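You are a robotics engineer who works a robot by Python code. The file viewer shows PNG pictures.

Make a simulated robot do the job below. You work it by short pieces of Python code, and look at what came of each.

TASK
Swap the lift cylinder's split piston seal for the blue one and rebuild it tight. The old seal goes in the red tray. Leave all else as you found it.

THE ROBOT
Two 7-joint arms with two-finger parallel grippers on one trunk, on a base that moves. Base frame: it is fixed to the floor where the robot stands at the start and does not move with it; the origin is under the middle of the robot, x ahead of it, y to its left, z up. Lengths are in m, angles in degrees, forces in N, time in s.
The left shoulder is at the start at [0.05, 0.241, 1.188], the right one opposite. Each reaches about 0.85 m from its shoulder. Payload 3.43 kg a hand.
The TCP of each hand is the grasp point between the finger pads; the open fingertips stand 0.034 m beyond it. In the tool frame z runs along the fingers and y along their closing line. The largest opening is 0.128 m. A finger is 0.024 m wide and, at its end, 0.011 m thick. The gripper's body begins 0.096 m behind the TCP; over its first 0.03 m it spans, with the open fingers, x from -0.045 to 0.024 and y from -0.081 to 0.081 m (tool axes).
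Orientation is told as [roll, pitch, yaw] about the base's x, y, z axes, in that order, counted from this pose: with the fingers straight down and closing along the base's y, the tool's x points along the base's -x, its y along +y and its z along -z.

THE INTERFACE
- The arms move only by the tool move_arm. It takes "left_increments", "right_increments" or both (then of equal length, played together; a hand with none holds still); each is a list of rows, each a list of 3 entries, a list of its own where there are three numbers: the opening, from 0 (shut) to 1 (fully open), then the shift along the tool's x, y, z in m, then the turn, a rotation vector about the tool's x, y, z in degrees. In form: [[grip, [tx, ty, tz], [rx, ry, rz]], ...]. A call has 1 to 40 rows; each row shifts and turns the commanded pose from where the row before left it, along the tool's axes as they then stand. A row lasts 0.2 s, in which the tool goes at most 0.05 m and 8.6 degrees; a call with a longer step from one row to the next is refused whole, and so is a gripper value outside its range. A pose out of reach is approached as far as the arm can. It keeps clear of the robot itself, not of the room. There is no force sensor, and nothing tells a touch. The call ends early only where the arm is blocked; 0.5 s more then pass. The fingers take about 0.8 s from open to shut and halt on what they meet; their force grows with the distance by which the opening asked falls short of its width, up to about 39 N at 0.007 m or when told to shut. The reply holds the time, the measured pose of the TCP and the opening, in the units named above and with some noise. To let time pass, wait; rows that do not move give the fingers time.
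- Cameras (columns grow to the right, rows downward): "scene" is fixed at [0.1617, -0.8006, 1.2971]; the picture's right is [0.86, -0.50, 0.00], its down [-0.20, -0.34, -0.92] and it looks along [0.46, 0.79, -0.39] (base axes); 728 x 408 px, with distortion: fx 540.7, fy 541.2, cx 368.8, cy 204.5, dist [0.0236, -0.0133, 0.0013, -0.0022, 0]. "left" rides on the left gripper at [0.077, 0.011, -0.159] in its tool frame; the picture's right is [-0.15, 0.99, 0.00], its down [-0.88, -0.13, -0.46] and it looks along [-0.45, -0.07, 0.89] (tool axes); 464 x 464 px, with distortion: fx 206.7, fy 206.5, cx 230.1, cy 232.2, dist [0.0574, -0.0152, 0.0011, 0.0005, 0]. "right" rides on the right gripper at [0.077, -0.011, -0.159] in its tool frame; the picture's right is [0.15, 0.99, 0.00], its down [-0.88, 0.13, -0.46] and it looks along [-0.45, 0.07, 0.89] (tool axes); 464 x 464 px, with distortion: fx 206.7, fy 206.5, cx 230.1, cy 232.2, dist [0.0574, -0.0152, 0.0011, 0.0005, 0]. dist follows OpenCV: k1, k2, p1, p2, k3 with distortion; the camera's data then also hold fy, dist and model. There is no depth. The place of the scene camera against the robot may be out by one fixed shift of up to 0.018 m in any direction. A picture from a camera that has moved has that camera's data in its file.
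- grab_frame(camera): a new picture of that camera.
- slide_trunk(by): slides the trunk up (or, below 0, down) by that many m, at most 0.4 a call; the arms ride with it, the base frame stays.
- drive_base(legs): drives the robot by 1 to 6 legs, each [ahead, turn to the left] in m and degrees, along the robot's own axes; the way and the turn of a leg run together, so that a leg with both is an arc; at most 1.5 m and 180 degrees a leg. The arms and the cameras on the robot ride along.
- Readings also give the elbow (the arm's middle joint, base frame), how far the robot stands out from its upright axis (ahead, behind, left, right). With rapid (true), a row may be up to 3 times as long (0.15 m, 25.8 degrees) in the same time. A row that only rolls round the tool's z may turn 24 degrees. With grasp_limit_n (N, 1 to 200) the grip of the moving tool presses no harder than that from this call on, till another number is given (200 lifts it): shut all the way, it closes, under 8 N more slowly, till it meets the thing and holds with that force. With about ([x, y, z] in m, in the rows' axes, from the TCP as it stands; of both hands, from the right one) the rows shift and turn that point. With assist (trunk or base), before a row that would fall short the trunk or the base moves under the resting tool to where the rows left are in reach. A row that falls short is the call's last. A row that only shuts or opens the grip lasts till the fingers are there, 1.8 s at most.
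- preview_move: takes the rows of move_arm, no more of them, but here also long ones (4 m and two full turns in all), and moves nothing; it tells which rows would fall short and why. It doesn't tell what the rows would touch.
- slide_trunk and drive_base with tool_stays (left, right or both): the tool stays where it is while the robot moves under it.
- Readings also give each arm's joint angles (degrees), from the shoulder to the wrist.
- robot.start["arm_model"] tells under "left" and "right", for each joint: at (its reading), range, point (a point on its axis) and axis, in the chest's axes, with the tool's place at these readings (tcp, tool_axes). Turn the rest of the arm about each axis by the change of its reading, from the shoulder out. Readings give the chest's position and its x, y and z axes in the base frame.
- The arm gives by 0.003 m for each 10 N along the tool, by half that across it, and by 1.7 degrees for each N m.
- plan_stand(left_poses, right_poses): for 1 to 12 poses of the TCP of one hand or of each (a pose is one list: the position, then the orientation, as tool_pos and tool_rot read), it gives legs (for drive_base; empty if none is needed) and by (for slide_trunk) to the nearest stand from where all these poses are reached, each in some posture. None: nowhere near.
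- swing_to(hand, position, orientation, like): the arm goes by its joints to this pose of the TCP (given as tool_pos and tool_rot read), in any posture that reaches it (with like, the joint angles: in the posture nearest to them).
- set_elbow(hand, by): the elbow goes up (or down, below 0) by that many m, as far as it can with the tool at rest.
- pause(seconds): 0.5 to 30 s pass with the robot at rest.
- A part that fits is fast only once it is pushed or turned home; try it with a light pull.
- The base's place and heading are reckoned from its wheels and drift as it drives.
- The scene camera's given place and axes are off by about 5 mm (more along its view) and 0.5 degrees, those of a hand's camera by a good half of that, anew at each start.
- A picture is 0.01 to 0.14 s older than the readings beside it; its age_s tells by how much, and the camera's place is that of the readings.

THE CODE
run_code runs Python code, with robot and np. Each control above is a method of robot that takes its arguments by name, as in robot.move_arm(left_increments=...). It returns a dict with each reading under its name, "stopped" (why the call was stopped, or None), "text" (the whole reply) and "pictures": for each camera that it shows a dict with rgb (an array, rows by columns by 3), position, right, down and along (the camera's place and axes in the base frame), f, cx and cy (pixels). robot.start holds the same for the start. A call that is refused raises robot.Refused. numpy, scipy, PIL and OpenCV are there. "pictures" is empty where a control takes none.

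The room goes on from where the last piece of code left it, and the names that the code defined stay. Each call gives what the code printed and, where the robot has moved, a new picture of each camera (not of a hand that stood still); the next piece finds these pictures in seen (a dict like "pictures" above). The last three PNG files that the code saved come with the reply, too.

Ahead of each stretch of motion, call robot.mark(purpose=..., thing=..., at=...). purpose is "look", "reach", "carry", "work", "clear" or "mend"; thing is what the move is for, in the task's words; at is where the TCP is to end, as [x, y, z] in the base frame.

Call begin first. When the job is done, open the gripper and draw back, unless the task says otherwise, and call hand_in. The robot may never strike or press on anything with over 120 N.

Request:
begin()

```text
The code runs in /workdir/runs/start0.
time: 0.0
left_tool_pos: [0.4409, -0.0272, 1.0747]
left_tool_rot: [0.1, 0.0, 0.0]
left_grip_width: 0.1281
left_joint angles: [109.3, 6.6, -92.4, 81.4, -71.0, 92.7, -105.1]
left_elbow: [0.3458, 0.2563, 1.2891]
right_tool_pos: [0.2835, -0.3874, 1.0871]
right_tool_rot: [0.0, 0.0, 0.0]
right_grip_width: 0.1282
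right_joint angles: [52.8, 91.2, -23.3, 127.3, -70.4, 112.6, -139.5]
right_elbow: [0.0624, -0.5507, 1.2]
trunk travel left (down, up): [-0.359, 0.042]
robot x, y, heading: [-0.0041, -0.0014, 0.0]
stands out: [0.485, 0.28, 0.313, 0.614]
chest position: [-0.0004, 0.0005, 1.1876]
chest axes: [[1.0, 0.0, 0.0], [0.0, 1.0, 0.0], [0.0, 0.0, 1.0]]
at 0 s; pictures: scene, right, left
```

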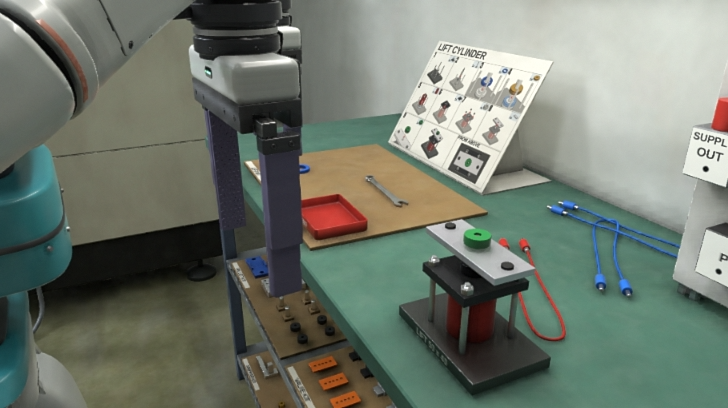

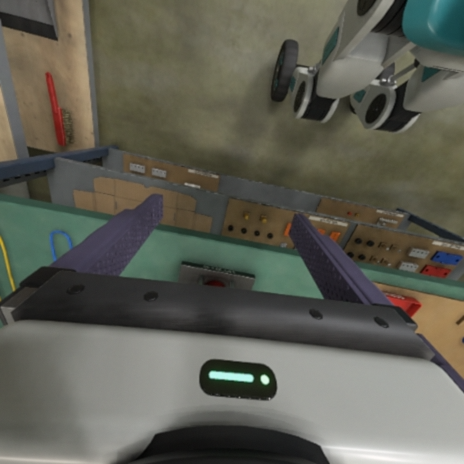

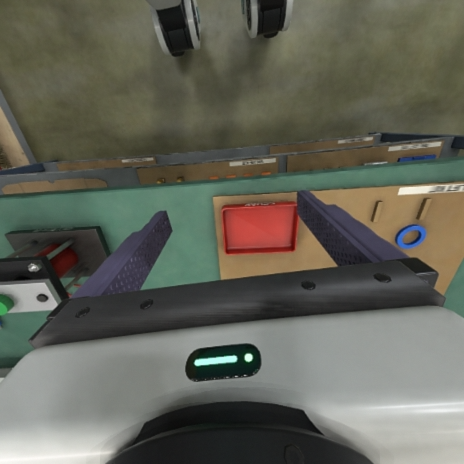

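```python
from PIL import Image
import cv2
print(robot.start.keys())
P=robot.start['pictures']
for k,v in P.items():
    print(k,{a:(b if a!='rgb' else b.shape) for a,b in v.items()})
def crop(img,box,s,name):
    im=Image.fromarray(img).crop(box); im=im.resize((int(im.width*s),int(im.height*s)),Image.BICUBIC); im.save(name)
crop(P['scene']['rgb'],(380,30,570,205),6,'a.png')
crop(P['scene']['rgb'],(380,200,590,408),5,'b.png')
print(robot.start['arm_model'])
print([m for m in dir(robot) if not m.startswith('_')])
```

```text
dict_keys(['stopped', 'text', 'time', 'left_tool_pos', 'left_tool_rot', 'left_grip_width', 'left_joint angles', 'left_elbow', 'right_tool_pos', 'right_tool_rot', 'right_grip_width', 'right_joint angles', 'right_elbow', 'trunk travel left (down, up)', 'robot x, y, heading', 'stands out', 'chest position', 'chest axes', 'pictures', 'arm_model'])
scene {'position': array([ 0.1617, -0.8006,  1.2971]), 'right': array([ 0.864 , -0.5035,  0.    ]), 'down': array([-0.1974, -0.3388, -0.9199]), 'along': array([ 0.4631,  0.7948, -0.3922]), 'f': 540.7, 'cx': 368.8, 'cy': 204.5, 'fy': 541.2, 'dist': array([ 0.0236, -0.0133,  0.0013, -0.0022,  0.    ]), 'model': 'radial', 'age_s': 0.052, 'rgb': (408, 728, 3)}
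right {'position': array([ 0.2055, -0.3979,  1.2469]), 'right': array([-1.457e-01,  9.893e-01,  5.000e-04]), 'down': array([0.881 , 0.1295, 0.4551]), 'along': array([ 0.4502,  0.0667, -0.8904]), 'f': 206.7, 'cx': 230.1, 'cy': 232.2, 'fy': 206.5, 'dist': array([ 0.0574, -0.0152,  0.0011,  0.0005,  0.    ]), 'model': 'radial', 'age_s': 0.025, 'rgb': (464, 464, 3)}
left {'position': array([ 0.3617, -0.0156,  1.2324]), 'right': array([ 1.459e-01,  9.893e-01, -3.000e-04]), 'down': array([ 0.8807, -0.1298,  0.4554]), 'along': array([ 0.4505, -0.0668, -0.8902]), 'f': 206.7, 'cx': 230.1, 'cy': 232.2, 'fy': 206.5, 'dist': array([ 0.0574, -0.0152,  0.0011,  0.0005,  0.    ]), 'model': 'radial', 'age_s': 0.046, 'rgb': (464, 464, 3)}
{'left': {'at': [109.27, 6.59, -92.41, 81.41, -71.05, 92.71, -105.14], 'range': [[-66.0, 170.0], [-23.0, 147.0], [-147.0, 147.0], [2.0, 144.0], [-164.0, 164.0], [-115.0, 115.0], [-172.0, 172.0]], 'point': [[0.05, 0.1768, 0.0], [0.05, 0.2412, 0.0], [0.1372, 0.2518, 0.0305], [0.3431, 0.2569, 0.1016], [0.3864, 0.1696, 0.1126], [0.4396, -0.0271, 0.1222], [0.4396, -0.0271, 0.0672]], 'axis': [[0.0, -1.0, 0.0], [-0.33, 0.0, 0.944], [-0.9377, -0.1148, -0.3278], [0.3252, 0.0418, -0.9447], [-0.2609, 0.9642, -0.0471], [0.9653, 0.2612, 0.0], [0.0, -0.0001, 1.0]], 'slides': [False, False, False, False, False, False, False], 'tcp': [0.4396, -0.0271, -0.1138], 'tool_axes': [[-1.0, 0.0, 0.0], [0.0, 1.0, 0.0001], [0.0, 0.0001, -1.0]]}, 'right': {'at': [52.85, 91.22, -23.34, 127.35, -70.45, 112.56, -139.5], 'range': [[-66.0, 170.0], [-23.0, 147.0], [-147.0, 147.0], [2.0, 144.0], [-164.0, 164.0], [-115.0, 115.0], [-172.0, 172.0]], 'point': [[0.05, -0.1767, 0.0], [0.05, -0.2411, 0.0], [0.0484, -0.3341, 0.0012], [0.0622, -0.5512, 0.0138], [0.1398, -0.5097, 0.0569], [0.2831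, -0.3873, 0.1352], [0.2831, -0.3873, 0.0802]], 'axis': [[0.0, -1.0, 0.0], [-0.6039, 0.0, -0.797], [-0.0169, -0.9998, 0.0128], [-0.4924, 0.0195, 0.8701], [0.7021, 0.5998, 0.3839], [-0.6495, 0.7603, -0.0001], [0.0002, 0.0001, -1.0]], 'slides': [False, False, False, False, False, False, False], 'tcp': [0.2831, -0.3873, -0.1008], 'tool_axes': [[-1.0, -0.0002, -0.0002], [-0.0002, 1.0, 0.0001], [0.0002, 0.0001, -1.0]]}}
['Refused', 'start']
at 0 s; pictures: a.png, b.png
```

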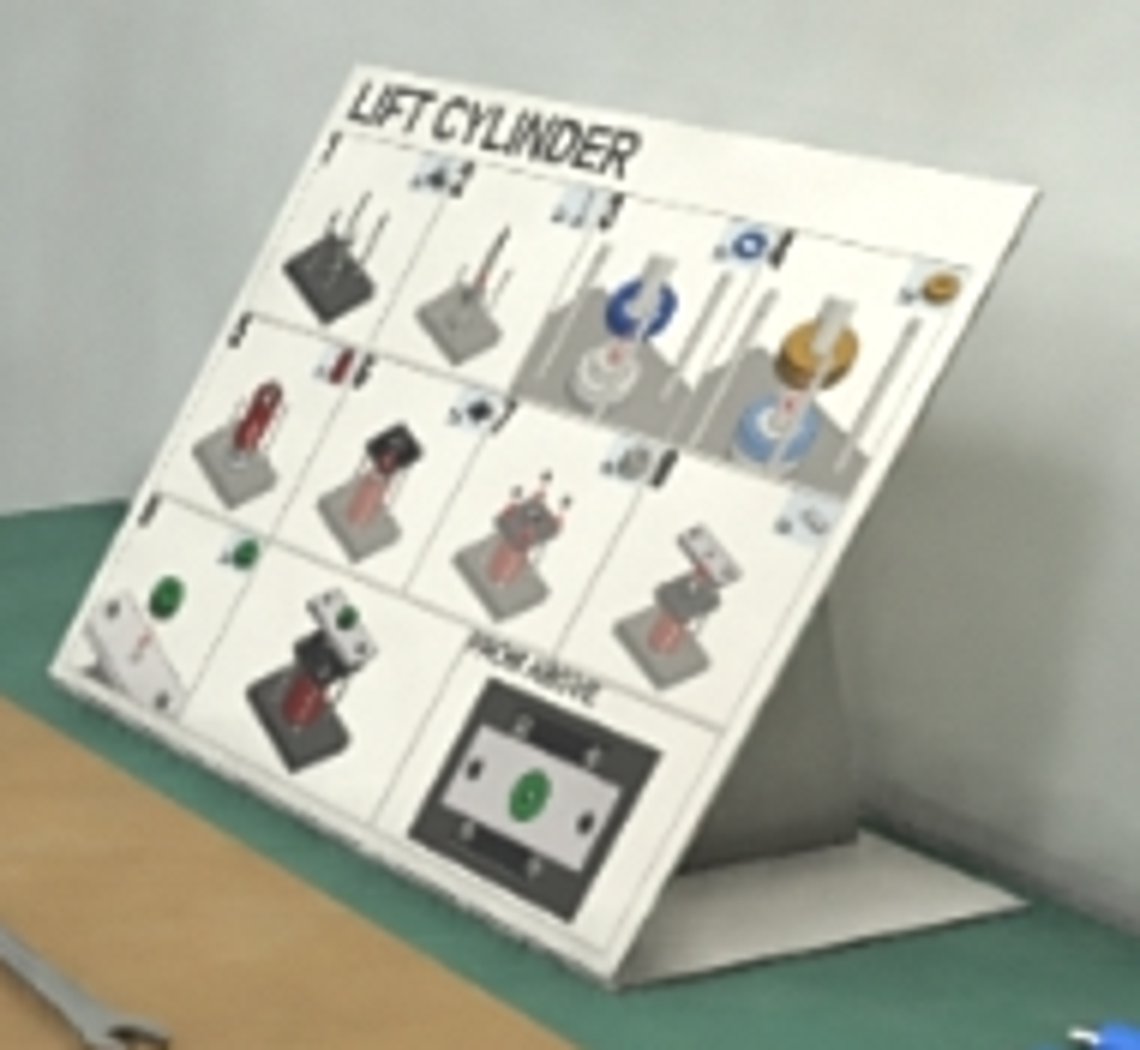

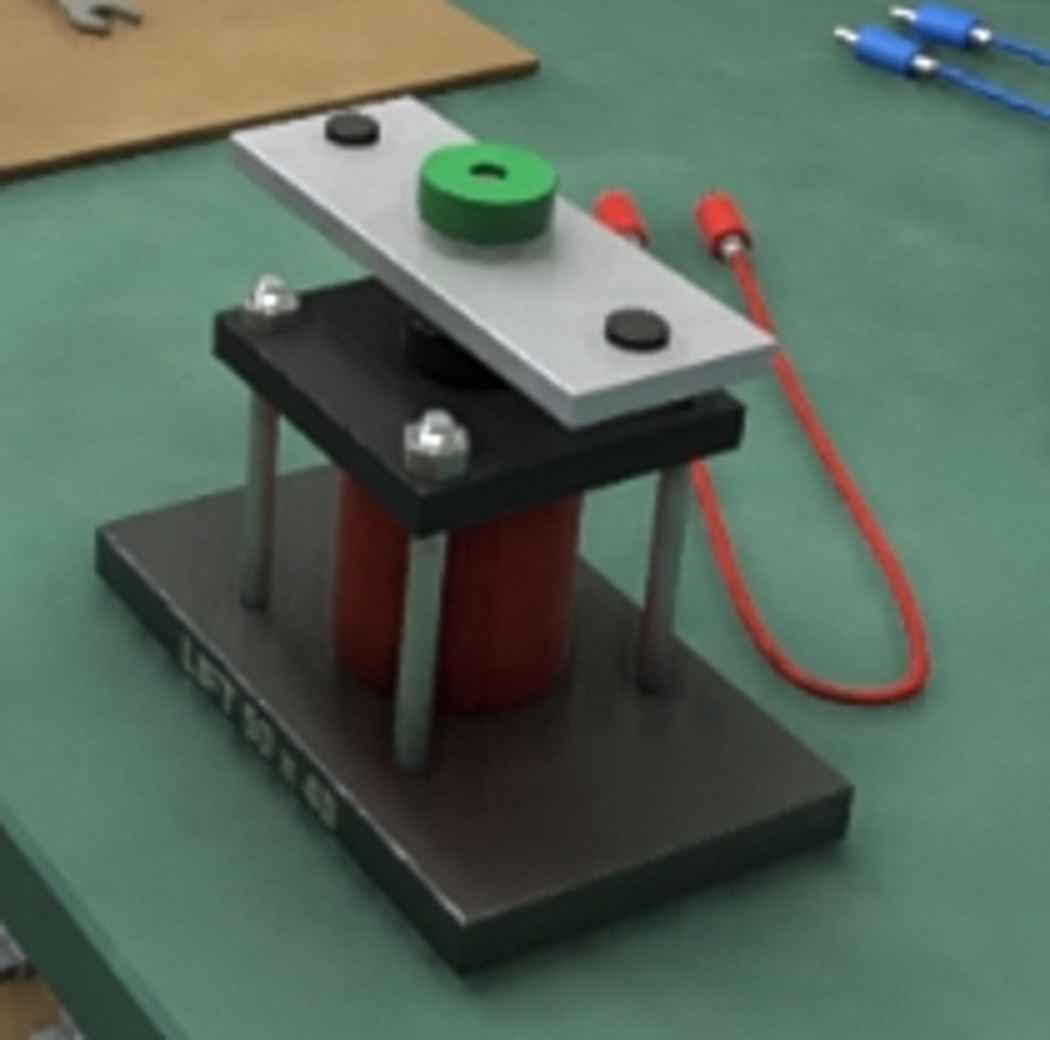

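```python
def avg(cam,n=8):
    ps=[robot.grab_frame(camera=cam)['pictures'][cam] for _ in range(n)]
    d=dict(ps[-1]); d['rgb']=np.clip(np.mean([p['rgb'].astype(float) for p in ps],0)+0.5,0,255).astype(np.uint8); return d
S0=avg('scene',10); L0=avg('left',6); R0=avg('right',6)
def crop(img,box,s,name,interp=Image.LANCZOS):
    im=Image.fromarray(img).crop(box); im=im.resize((int(im.width*s),int(im.height*s)),interp); im.save(name)
crop(S0['rgb'],(0,0,728,408),2,'a.png')
crop(L0['rgb'],(0,130,464,400),3,'b.png')
crop(R0['rgb'],(0,130,464,400),3,'c.png')
print(robot.pause.__doc__)
```

```text
None
at 0 s; pictures: a.png, b.png, c.png
```

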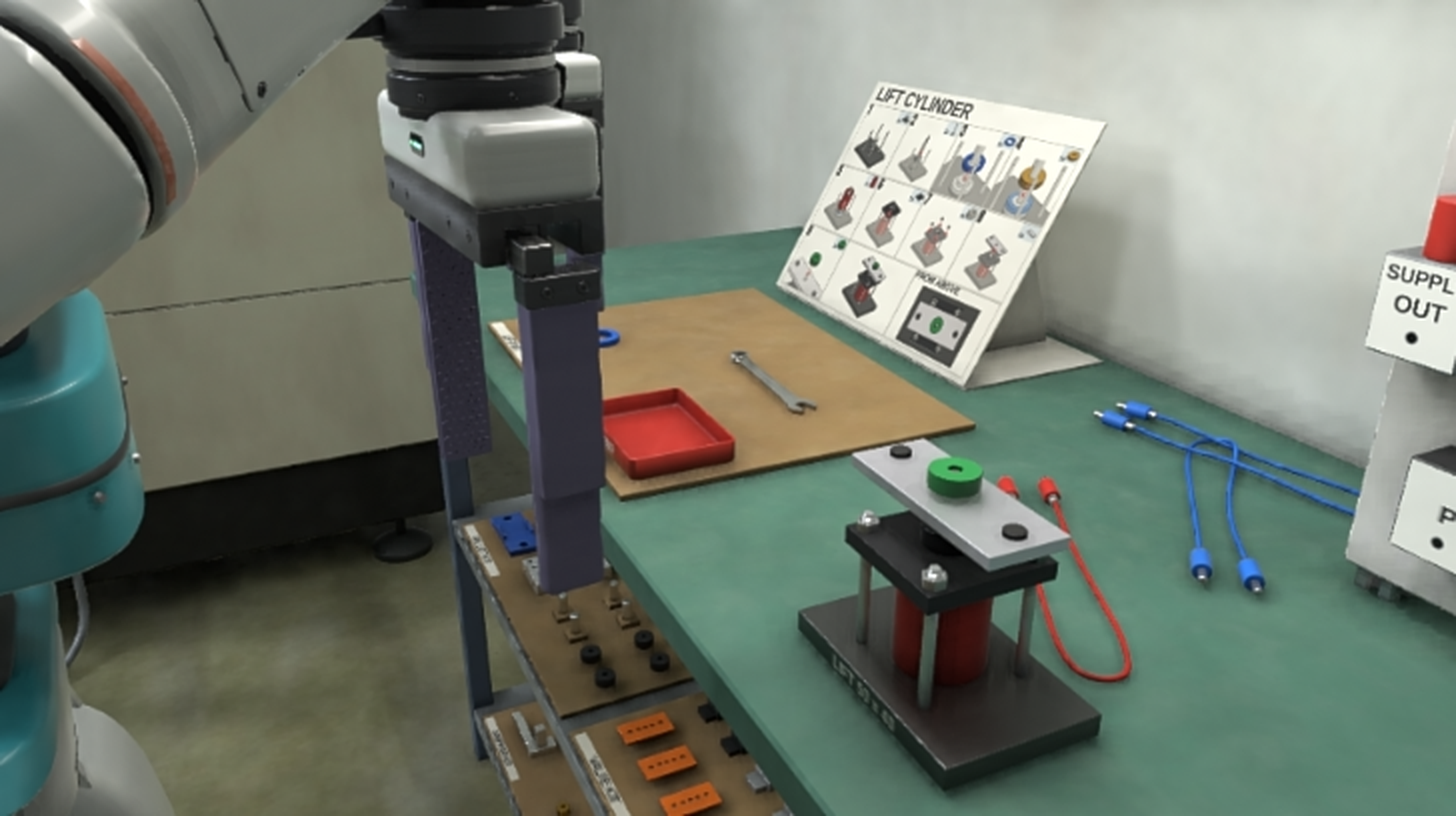

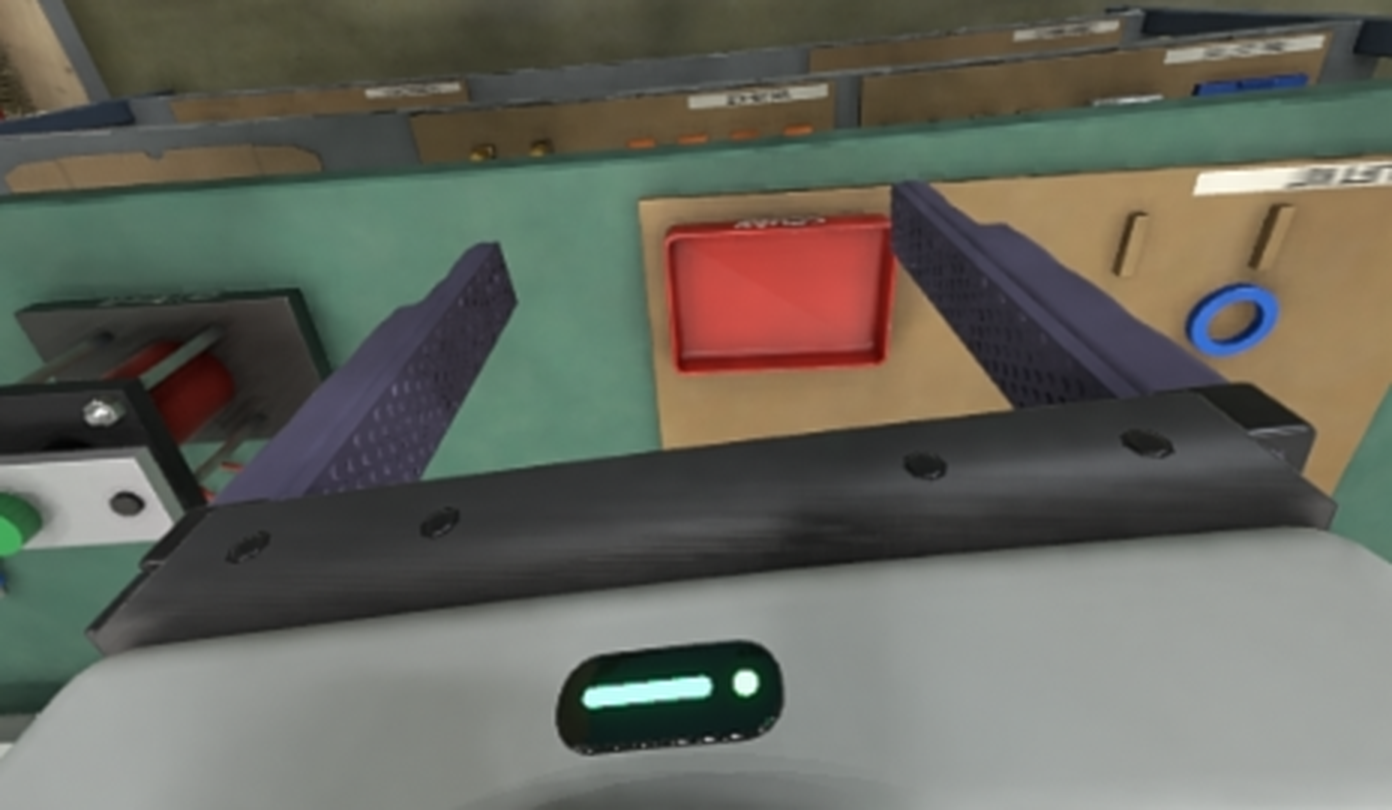

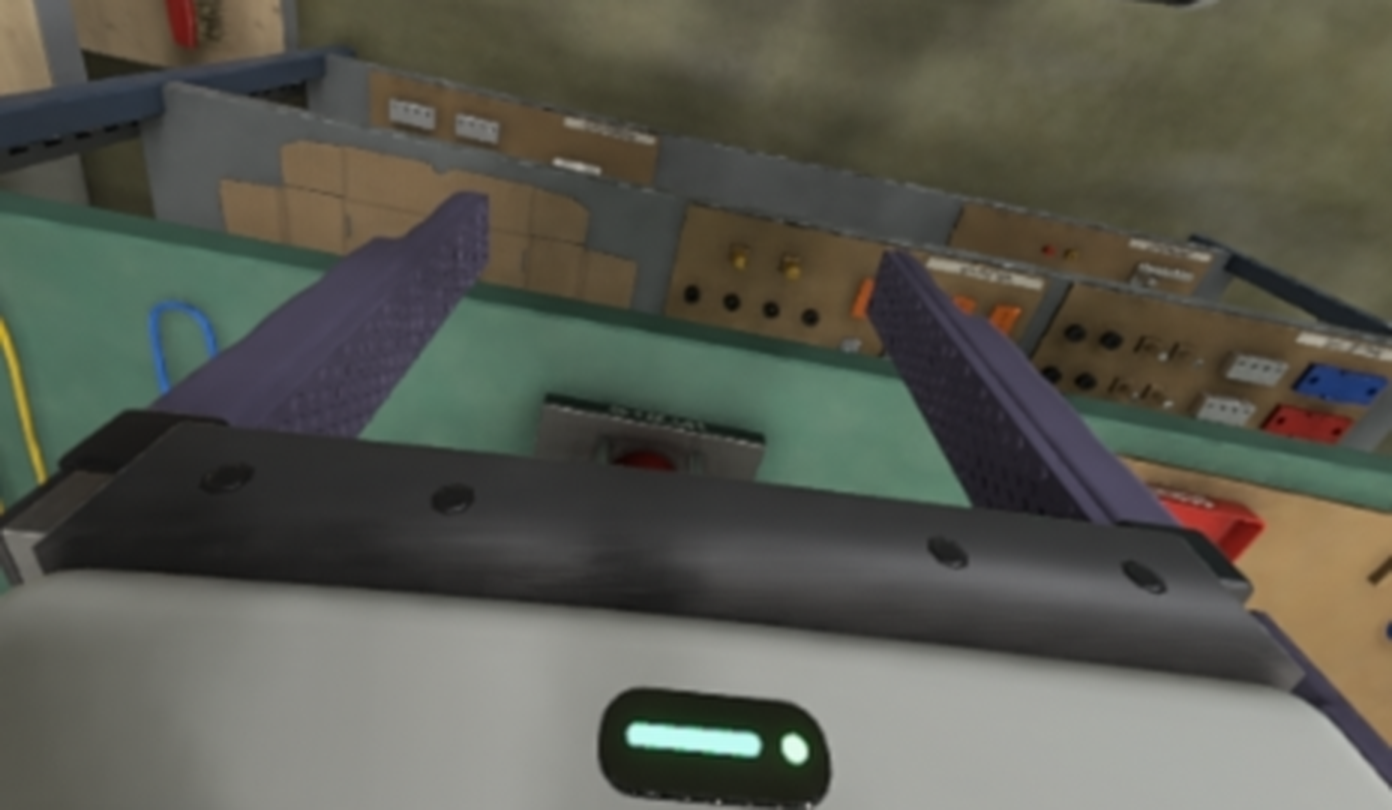

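```python
from scipy.spatial.transform import Rotation as Rot
from scipy.optimize import least_squares
np.set_printoptions(precision=4,suppress=True,linewidth=160)
def KD(c): return np.array([[c['f'],0,c['cx']],[0,c.get('fy',c['f']),c['cy']],[0,0,1.]]),np.array(c['dist'],float)
def CR(c): return np.array([c['right'],c['down'],c['along']],float)
def ray(c,uv):
    K,D=KD(c); p=cv2.undistortPoints(np.array([[uv]],float),K,D)[0,0]
    d=CR(c).T@np.array([p[0],p[1],1.]); return np.array(c['position'],float),d/np.linalg.norm(d)
def proj(c,X):
    X=np.atleast_2d(np.array(X,float)); K,D=KD(c); Y=(X-c['position'])@CR(c).T
    return cv2.projectPoints(Y.reshape(-1,1,3),np.zeros(3),np.zeros(3),K,D)[0].reshape(-1,2)
def onz(c,uv,z):
    o,d=ray(c,uv); return o+d*(z-o[2])/d[2]
def tri(*obs):
    A=np.zeros((3,3));b=np.zeros(3);rs=[ray(c,uv) for c,uv in obs]
    for o,d in rs:
        M=np.eye(3)-np.outer(d,d);A+=M;b+=M@o
    X=np.linalg.solve(A,b)
    return X,[round(float(np.linalg.norm(np.cross(X-o,d))),4) for o,d in rs]
src=np.float32([[439,41],[553,61],[482.5,194],[388.5,142]])
W,H=1400,1150
M=cv2.getPerspectiveTransform(src,np.float32([[0,0],[W,0],[W,H],[0,H]]))
Image.fromarray(cv2.warpPerspective(S0['rgb'],M,(W,H),flags=cv2.INTER_LANCZOS4)).save('a.png')
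l=lambda x,y:(x/3-.33,y/3+130-.33)
s5=lambda x,y:(380+x/5-.4,200+y/5-.4)
s2=lambda x,y:(x/2-.25,y/2-.25)
print('nut near-left',tri((S0,s5(270,295)),(L0,l(102,410))))
print('black stud',tri((S0,s5(352,127)),(L0,l(125,503))))
print('base corner',tri((S0,s5(98,528)),(L0,l(296,295)),(R0,l(764,440))))
print('base corner2',tri((S0,s5(465,922)),(L0,l(20,315)),(R0,l(545,402))))
print('mat corner',tri((S0,s2(619,497)),(L0,l(640,201))))
print('seal',tri((S0,s2(603,337)),(L0,l(1232,319))))
print('tray corner',tri((S0,s2(735,441)),(L0,l(676,372))))
```

```text
nut near-left (array([ 0.5154, -0.3381,  0.9733]), [0.0082, 0.0082])
black stud (array([ 0.5516, -0.3224,  1.0029]), [0.0081, 0.0081])
base corner (array([ 0.5006, -0.292 ,  0.8786]), [0.0115, 0.0069, 0.0093])
base corner2 (array([ 0.4869, -0.4582,  0.8813]), [0.0092, 0.0054, 0.0073])
mat corner (array([ 0.472 , -0.0631,  0.8781]), [0.0052, 0.0052])
seal (array([0.6059, 0.2866, 0.8853]), [0.0111, 0.0111])
tray corner (array([ 0.5837, -0.0589,  0.8986]), [0.0076, 0.0076])
at 0 s; pictures: a.png
```

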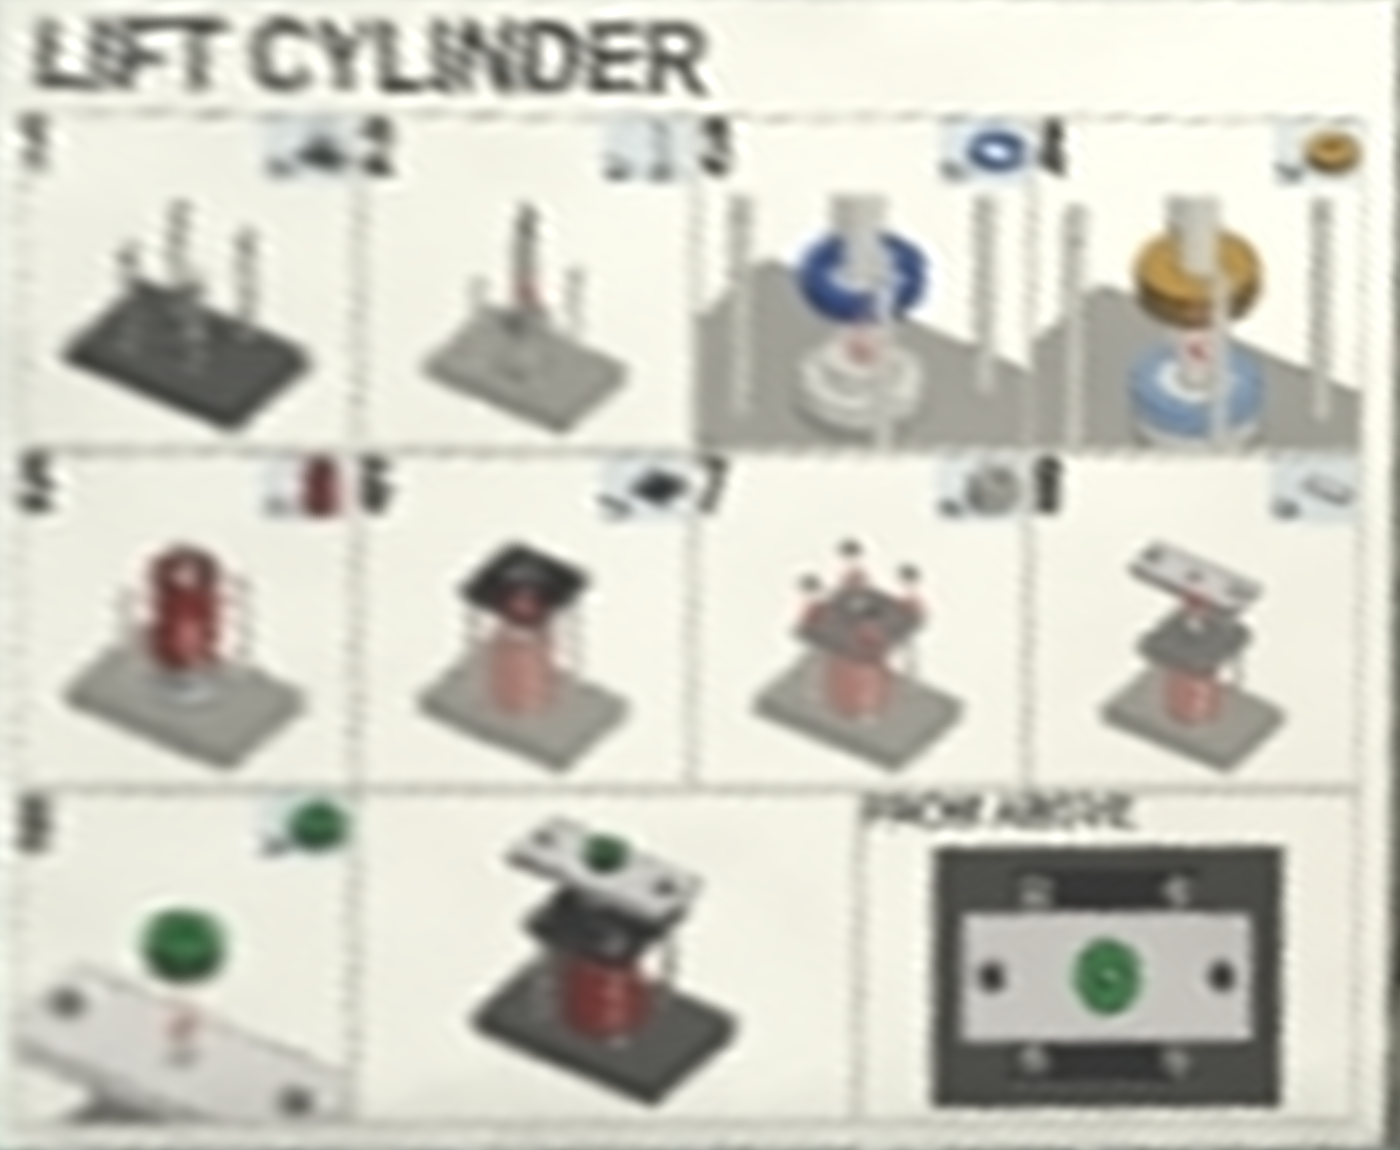

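```python
t=np.array(robot.start['right_tool_pos'])
for dy in (-0.075,-0.064,0.064,0.075):
    for dx in (-0.012,0.012):
        print(dx,dy,proj(S0,t+[dx,dy,-0.034])*2)
def grid(img,box,s,name,step=10,pts=None,lines=None):
    x0,y0,x1,y1=box
    im=np.array(Image.fromarray(img).crop(box).resize((int((x1-x0)*s),int((y1-y0)*s)),Image.BICUBIC)).copy()
    f=lambda p:(int(round((p[0]-x0+.5)*s)),int(round((p[1]-y0+.5)*s)))
    if step:
        for x in range((x0//step+1)*step,x1,step):
            X=f((x,0))[0]; cv2.line(im,(X,0),(X,8),(255,255,0),1); cv2.putText(im,str(x),(X-12,20),0,.4,(255,255,0),1)
        for y in range((y0//step+1)*step,y1,step):
            Y=f((0,y))[1]; cv2.line(im,(0,Y),(8,Y),(255,255,0),1); cv2.putText(im,str(y),(10,Y+4),0,.4,(255,255,0),1)
    if pts is not None:
        for p in pts: cv2.drawMarker(im,f(p),(255,0,255),cv2.MARKER_CROSS,9,1)
    if lines is not None:
        for L in lines: cv2.polylines(im,[np.int32([f(p) for p in L])],False,(255,0,255),1,cv2.LINE_AA)
    if name: Image.fromarray(im).save(name)
    return im
grid(S0['rgb'],(205,190,325,310),8,'a.png')
print('wheel',onz(R0,(285,70),0.07),onz(R0,(315,105),0.1),onz(R0,(390,115),0.1),onz(L0,(175,30),0.1),onz(L0,(268,15),0.1))
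print('cam foot in R',proj(R0,[[0.16,-0.8,0],[0.16,-0.8,.5]]))
crop(R0['rgb'],(0,0,464,232),3,'b.png')
crop(L0['rgb'],(0,0,464,232),3,'c.png')
for n,uv in dict(spanA=s2(740,357),spanB=s2(803,405),matFR=s2(975,426),matFL=s2(752,289),matNL=s2(489,324),cardR=s2(965,386),cardL=s2(777,284)).items(): print(n,onz(S0,uv,0.878))
```

```text
-0.012 -0.075 [[540.4481 639.673 ]]
0.012 -0.075 [[598.4911 621.4026]]
-0.012 -0.064 [[530.3538 625.3681]]
0.012 -0.064 [[587.4986 607.8373]]
-0.012 0.064 [[437.39   494.0091]]
0.012 0.064 [[485.7441 482.5816]]
-0.012 0.075 [[431.0364 485.0563]]
0.012 0.075 [[478.7551 473.9991]]
wheel [-0.0419 -0.1861  0.07  ] [ 0.0694 -0.0185  0.1   ] [0.0635 0.3399 0.1   ] [ 0.0029 -0.186   0.1   ] [0.0144 0.184  0.1   ]
cam foot in R [[152.1336 101.0903]
 [ 94.3439  82.6371]]
spanA [0.7335 0.1765 0.878 ]
spanB [0.7183 0.026  0.878 ]
matFR [ 0.8318 -0.0996  0.878 ]
matFL [0.8794 0.3941 0.878 ]
matNL [0.5291 0.4283 0.878 ]
cardR [ 0.8923 -0.0163  0.878 ]
cardL [0.9208 0.3971 0.878 ]
at 0 s; pictures: a.png, b.png, c.png
```

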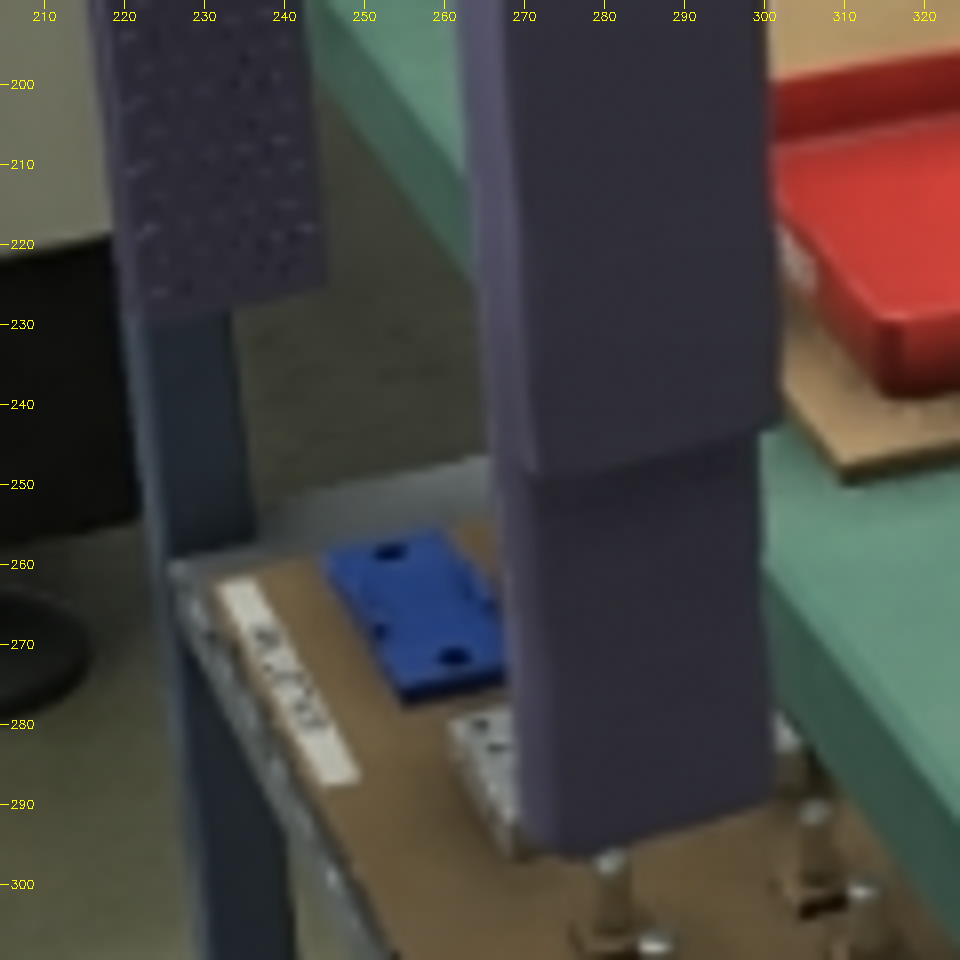

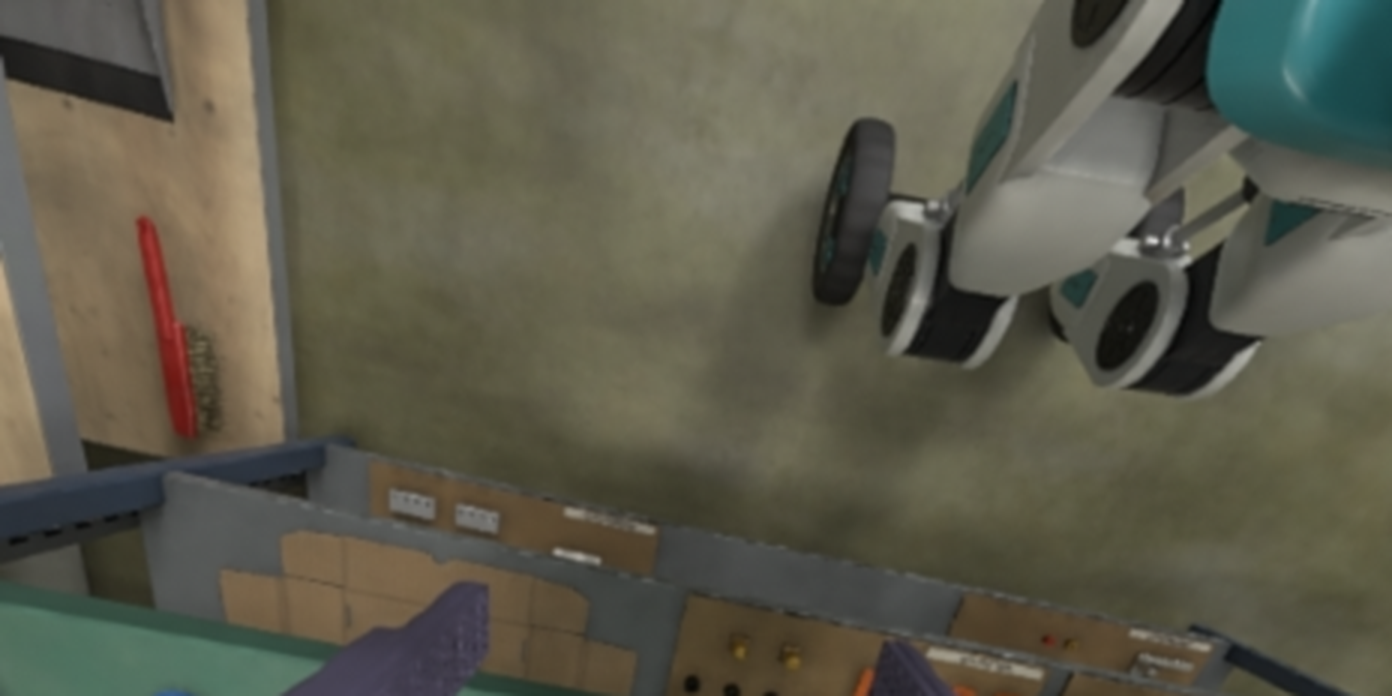

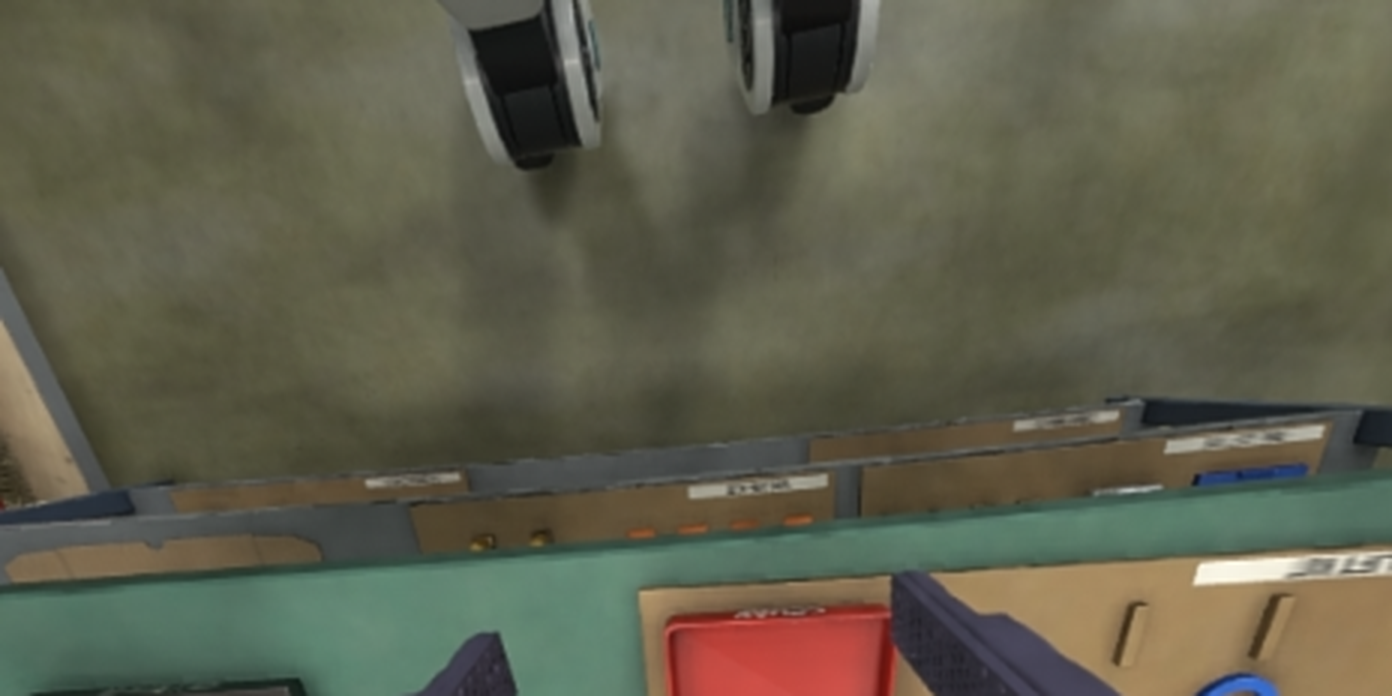

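```python
grid(S0['rgb'],(390,210,560,400),7,'a.png')
grid(L0['rgb'],(0,215,125,330),10,'b.png')
grid(R0['rgb'],(160,245,280,305),10,'c.png')
```

```text
at 0 s; pictures: a.png, b.png, c.png
```

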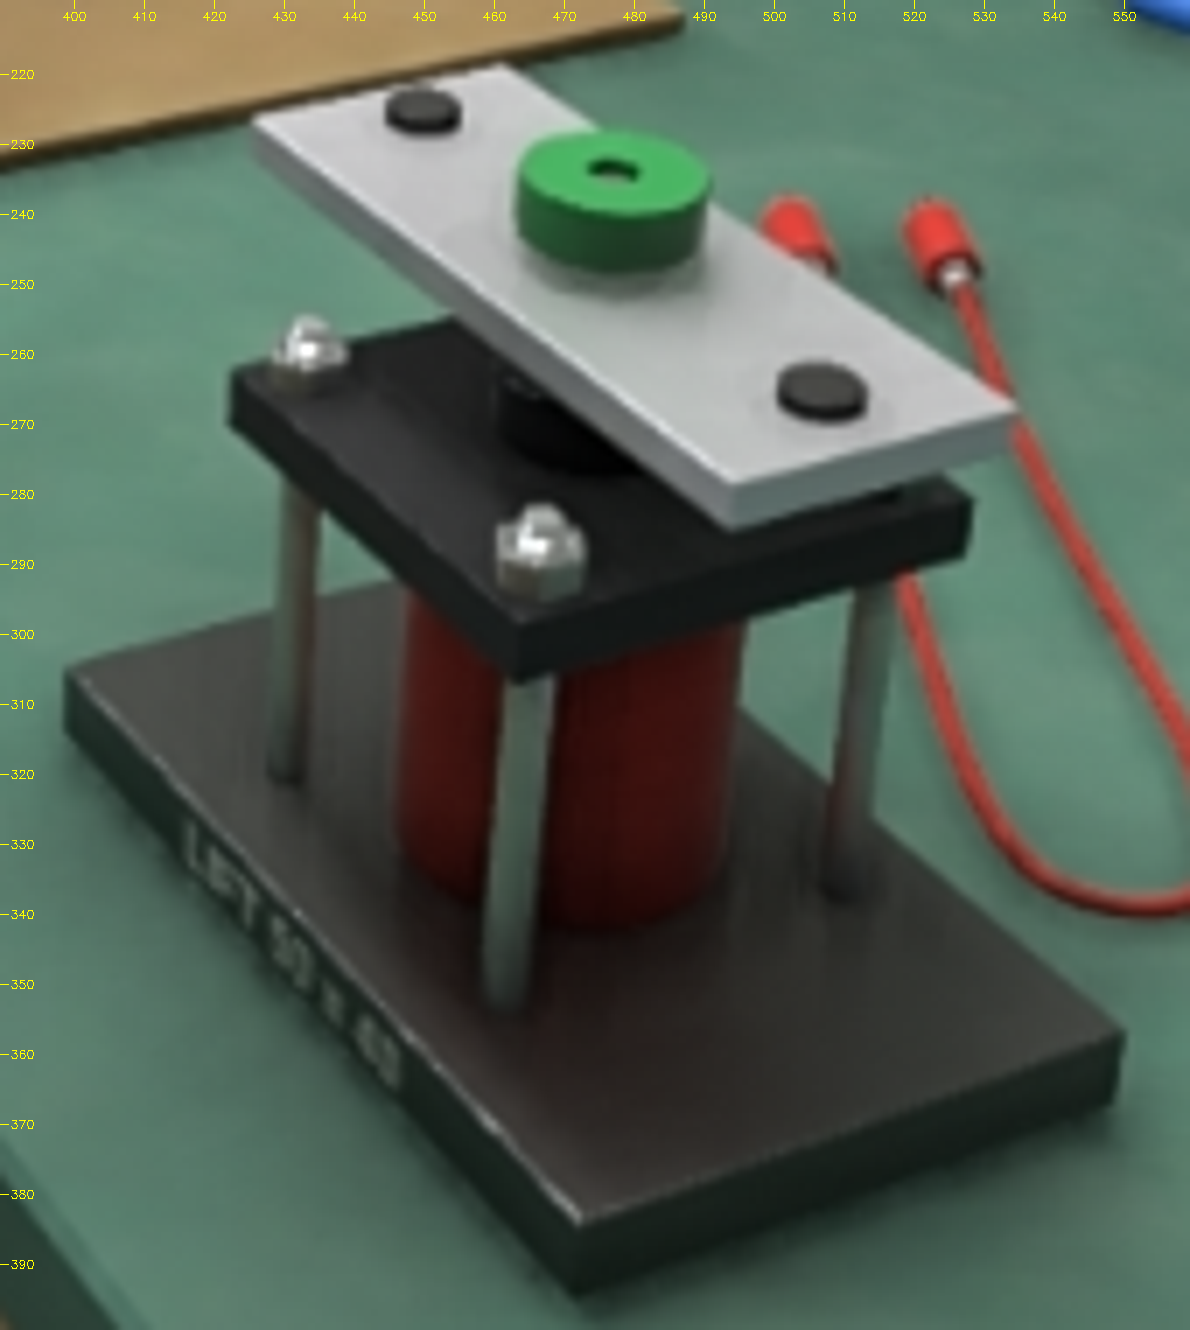

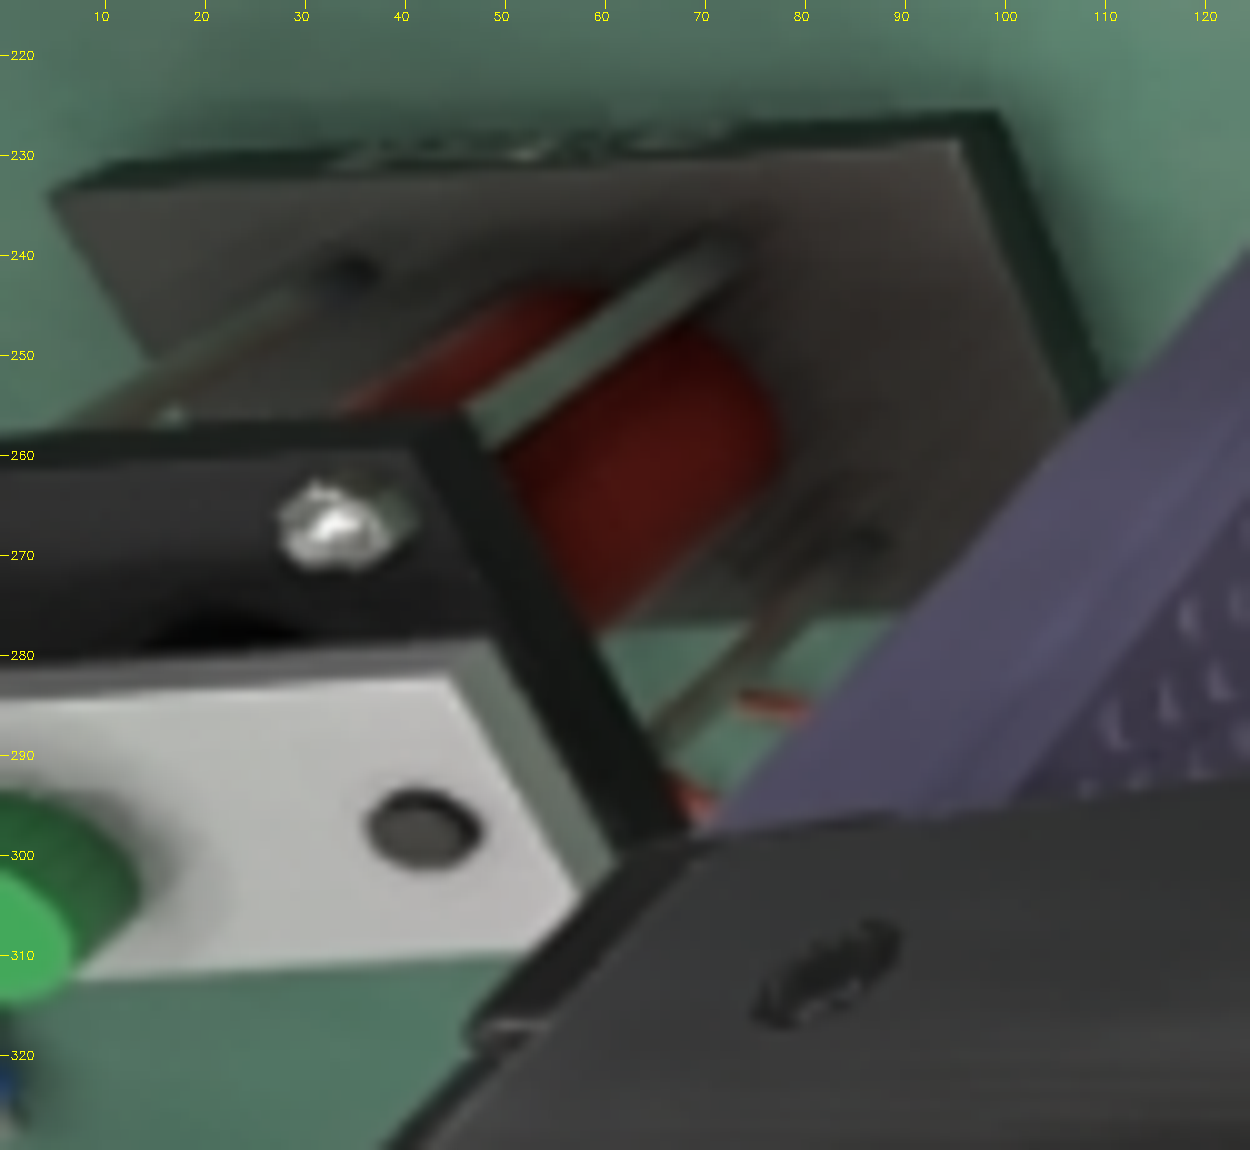

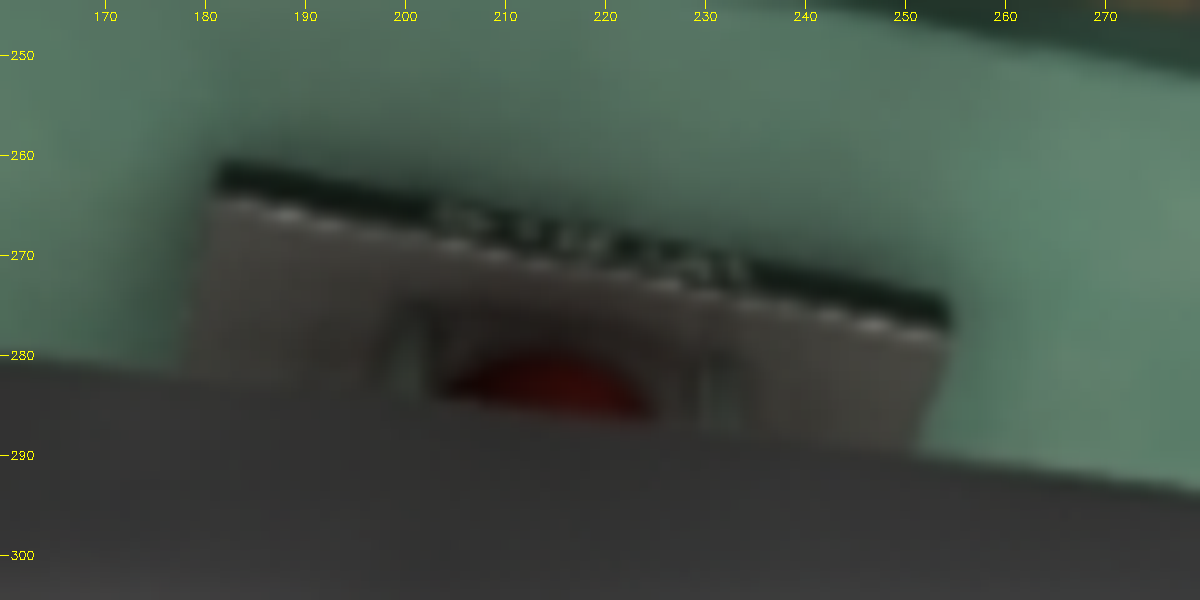

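```python
grid(S0['rgb'],(235,135,500,260),5,'a.png')
grid(L0['rgb'],(200,175,464,310),5,'b.png')
grid(R0['rgb'],(350,265,464,360),10,'c.png')
```

```text
at 0 s; pictures: a.png, b.png, c.png
```

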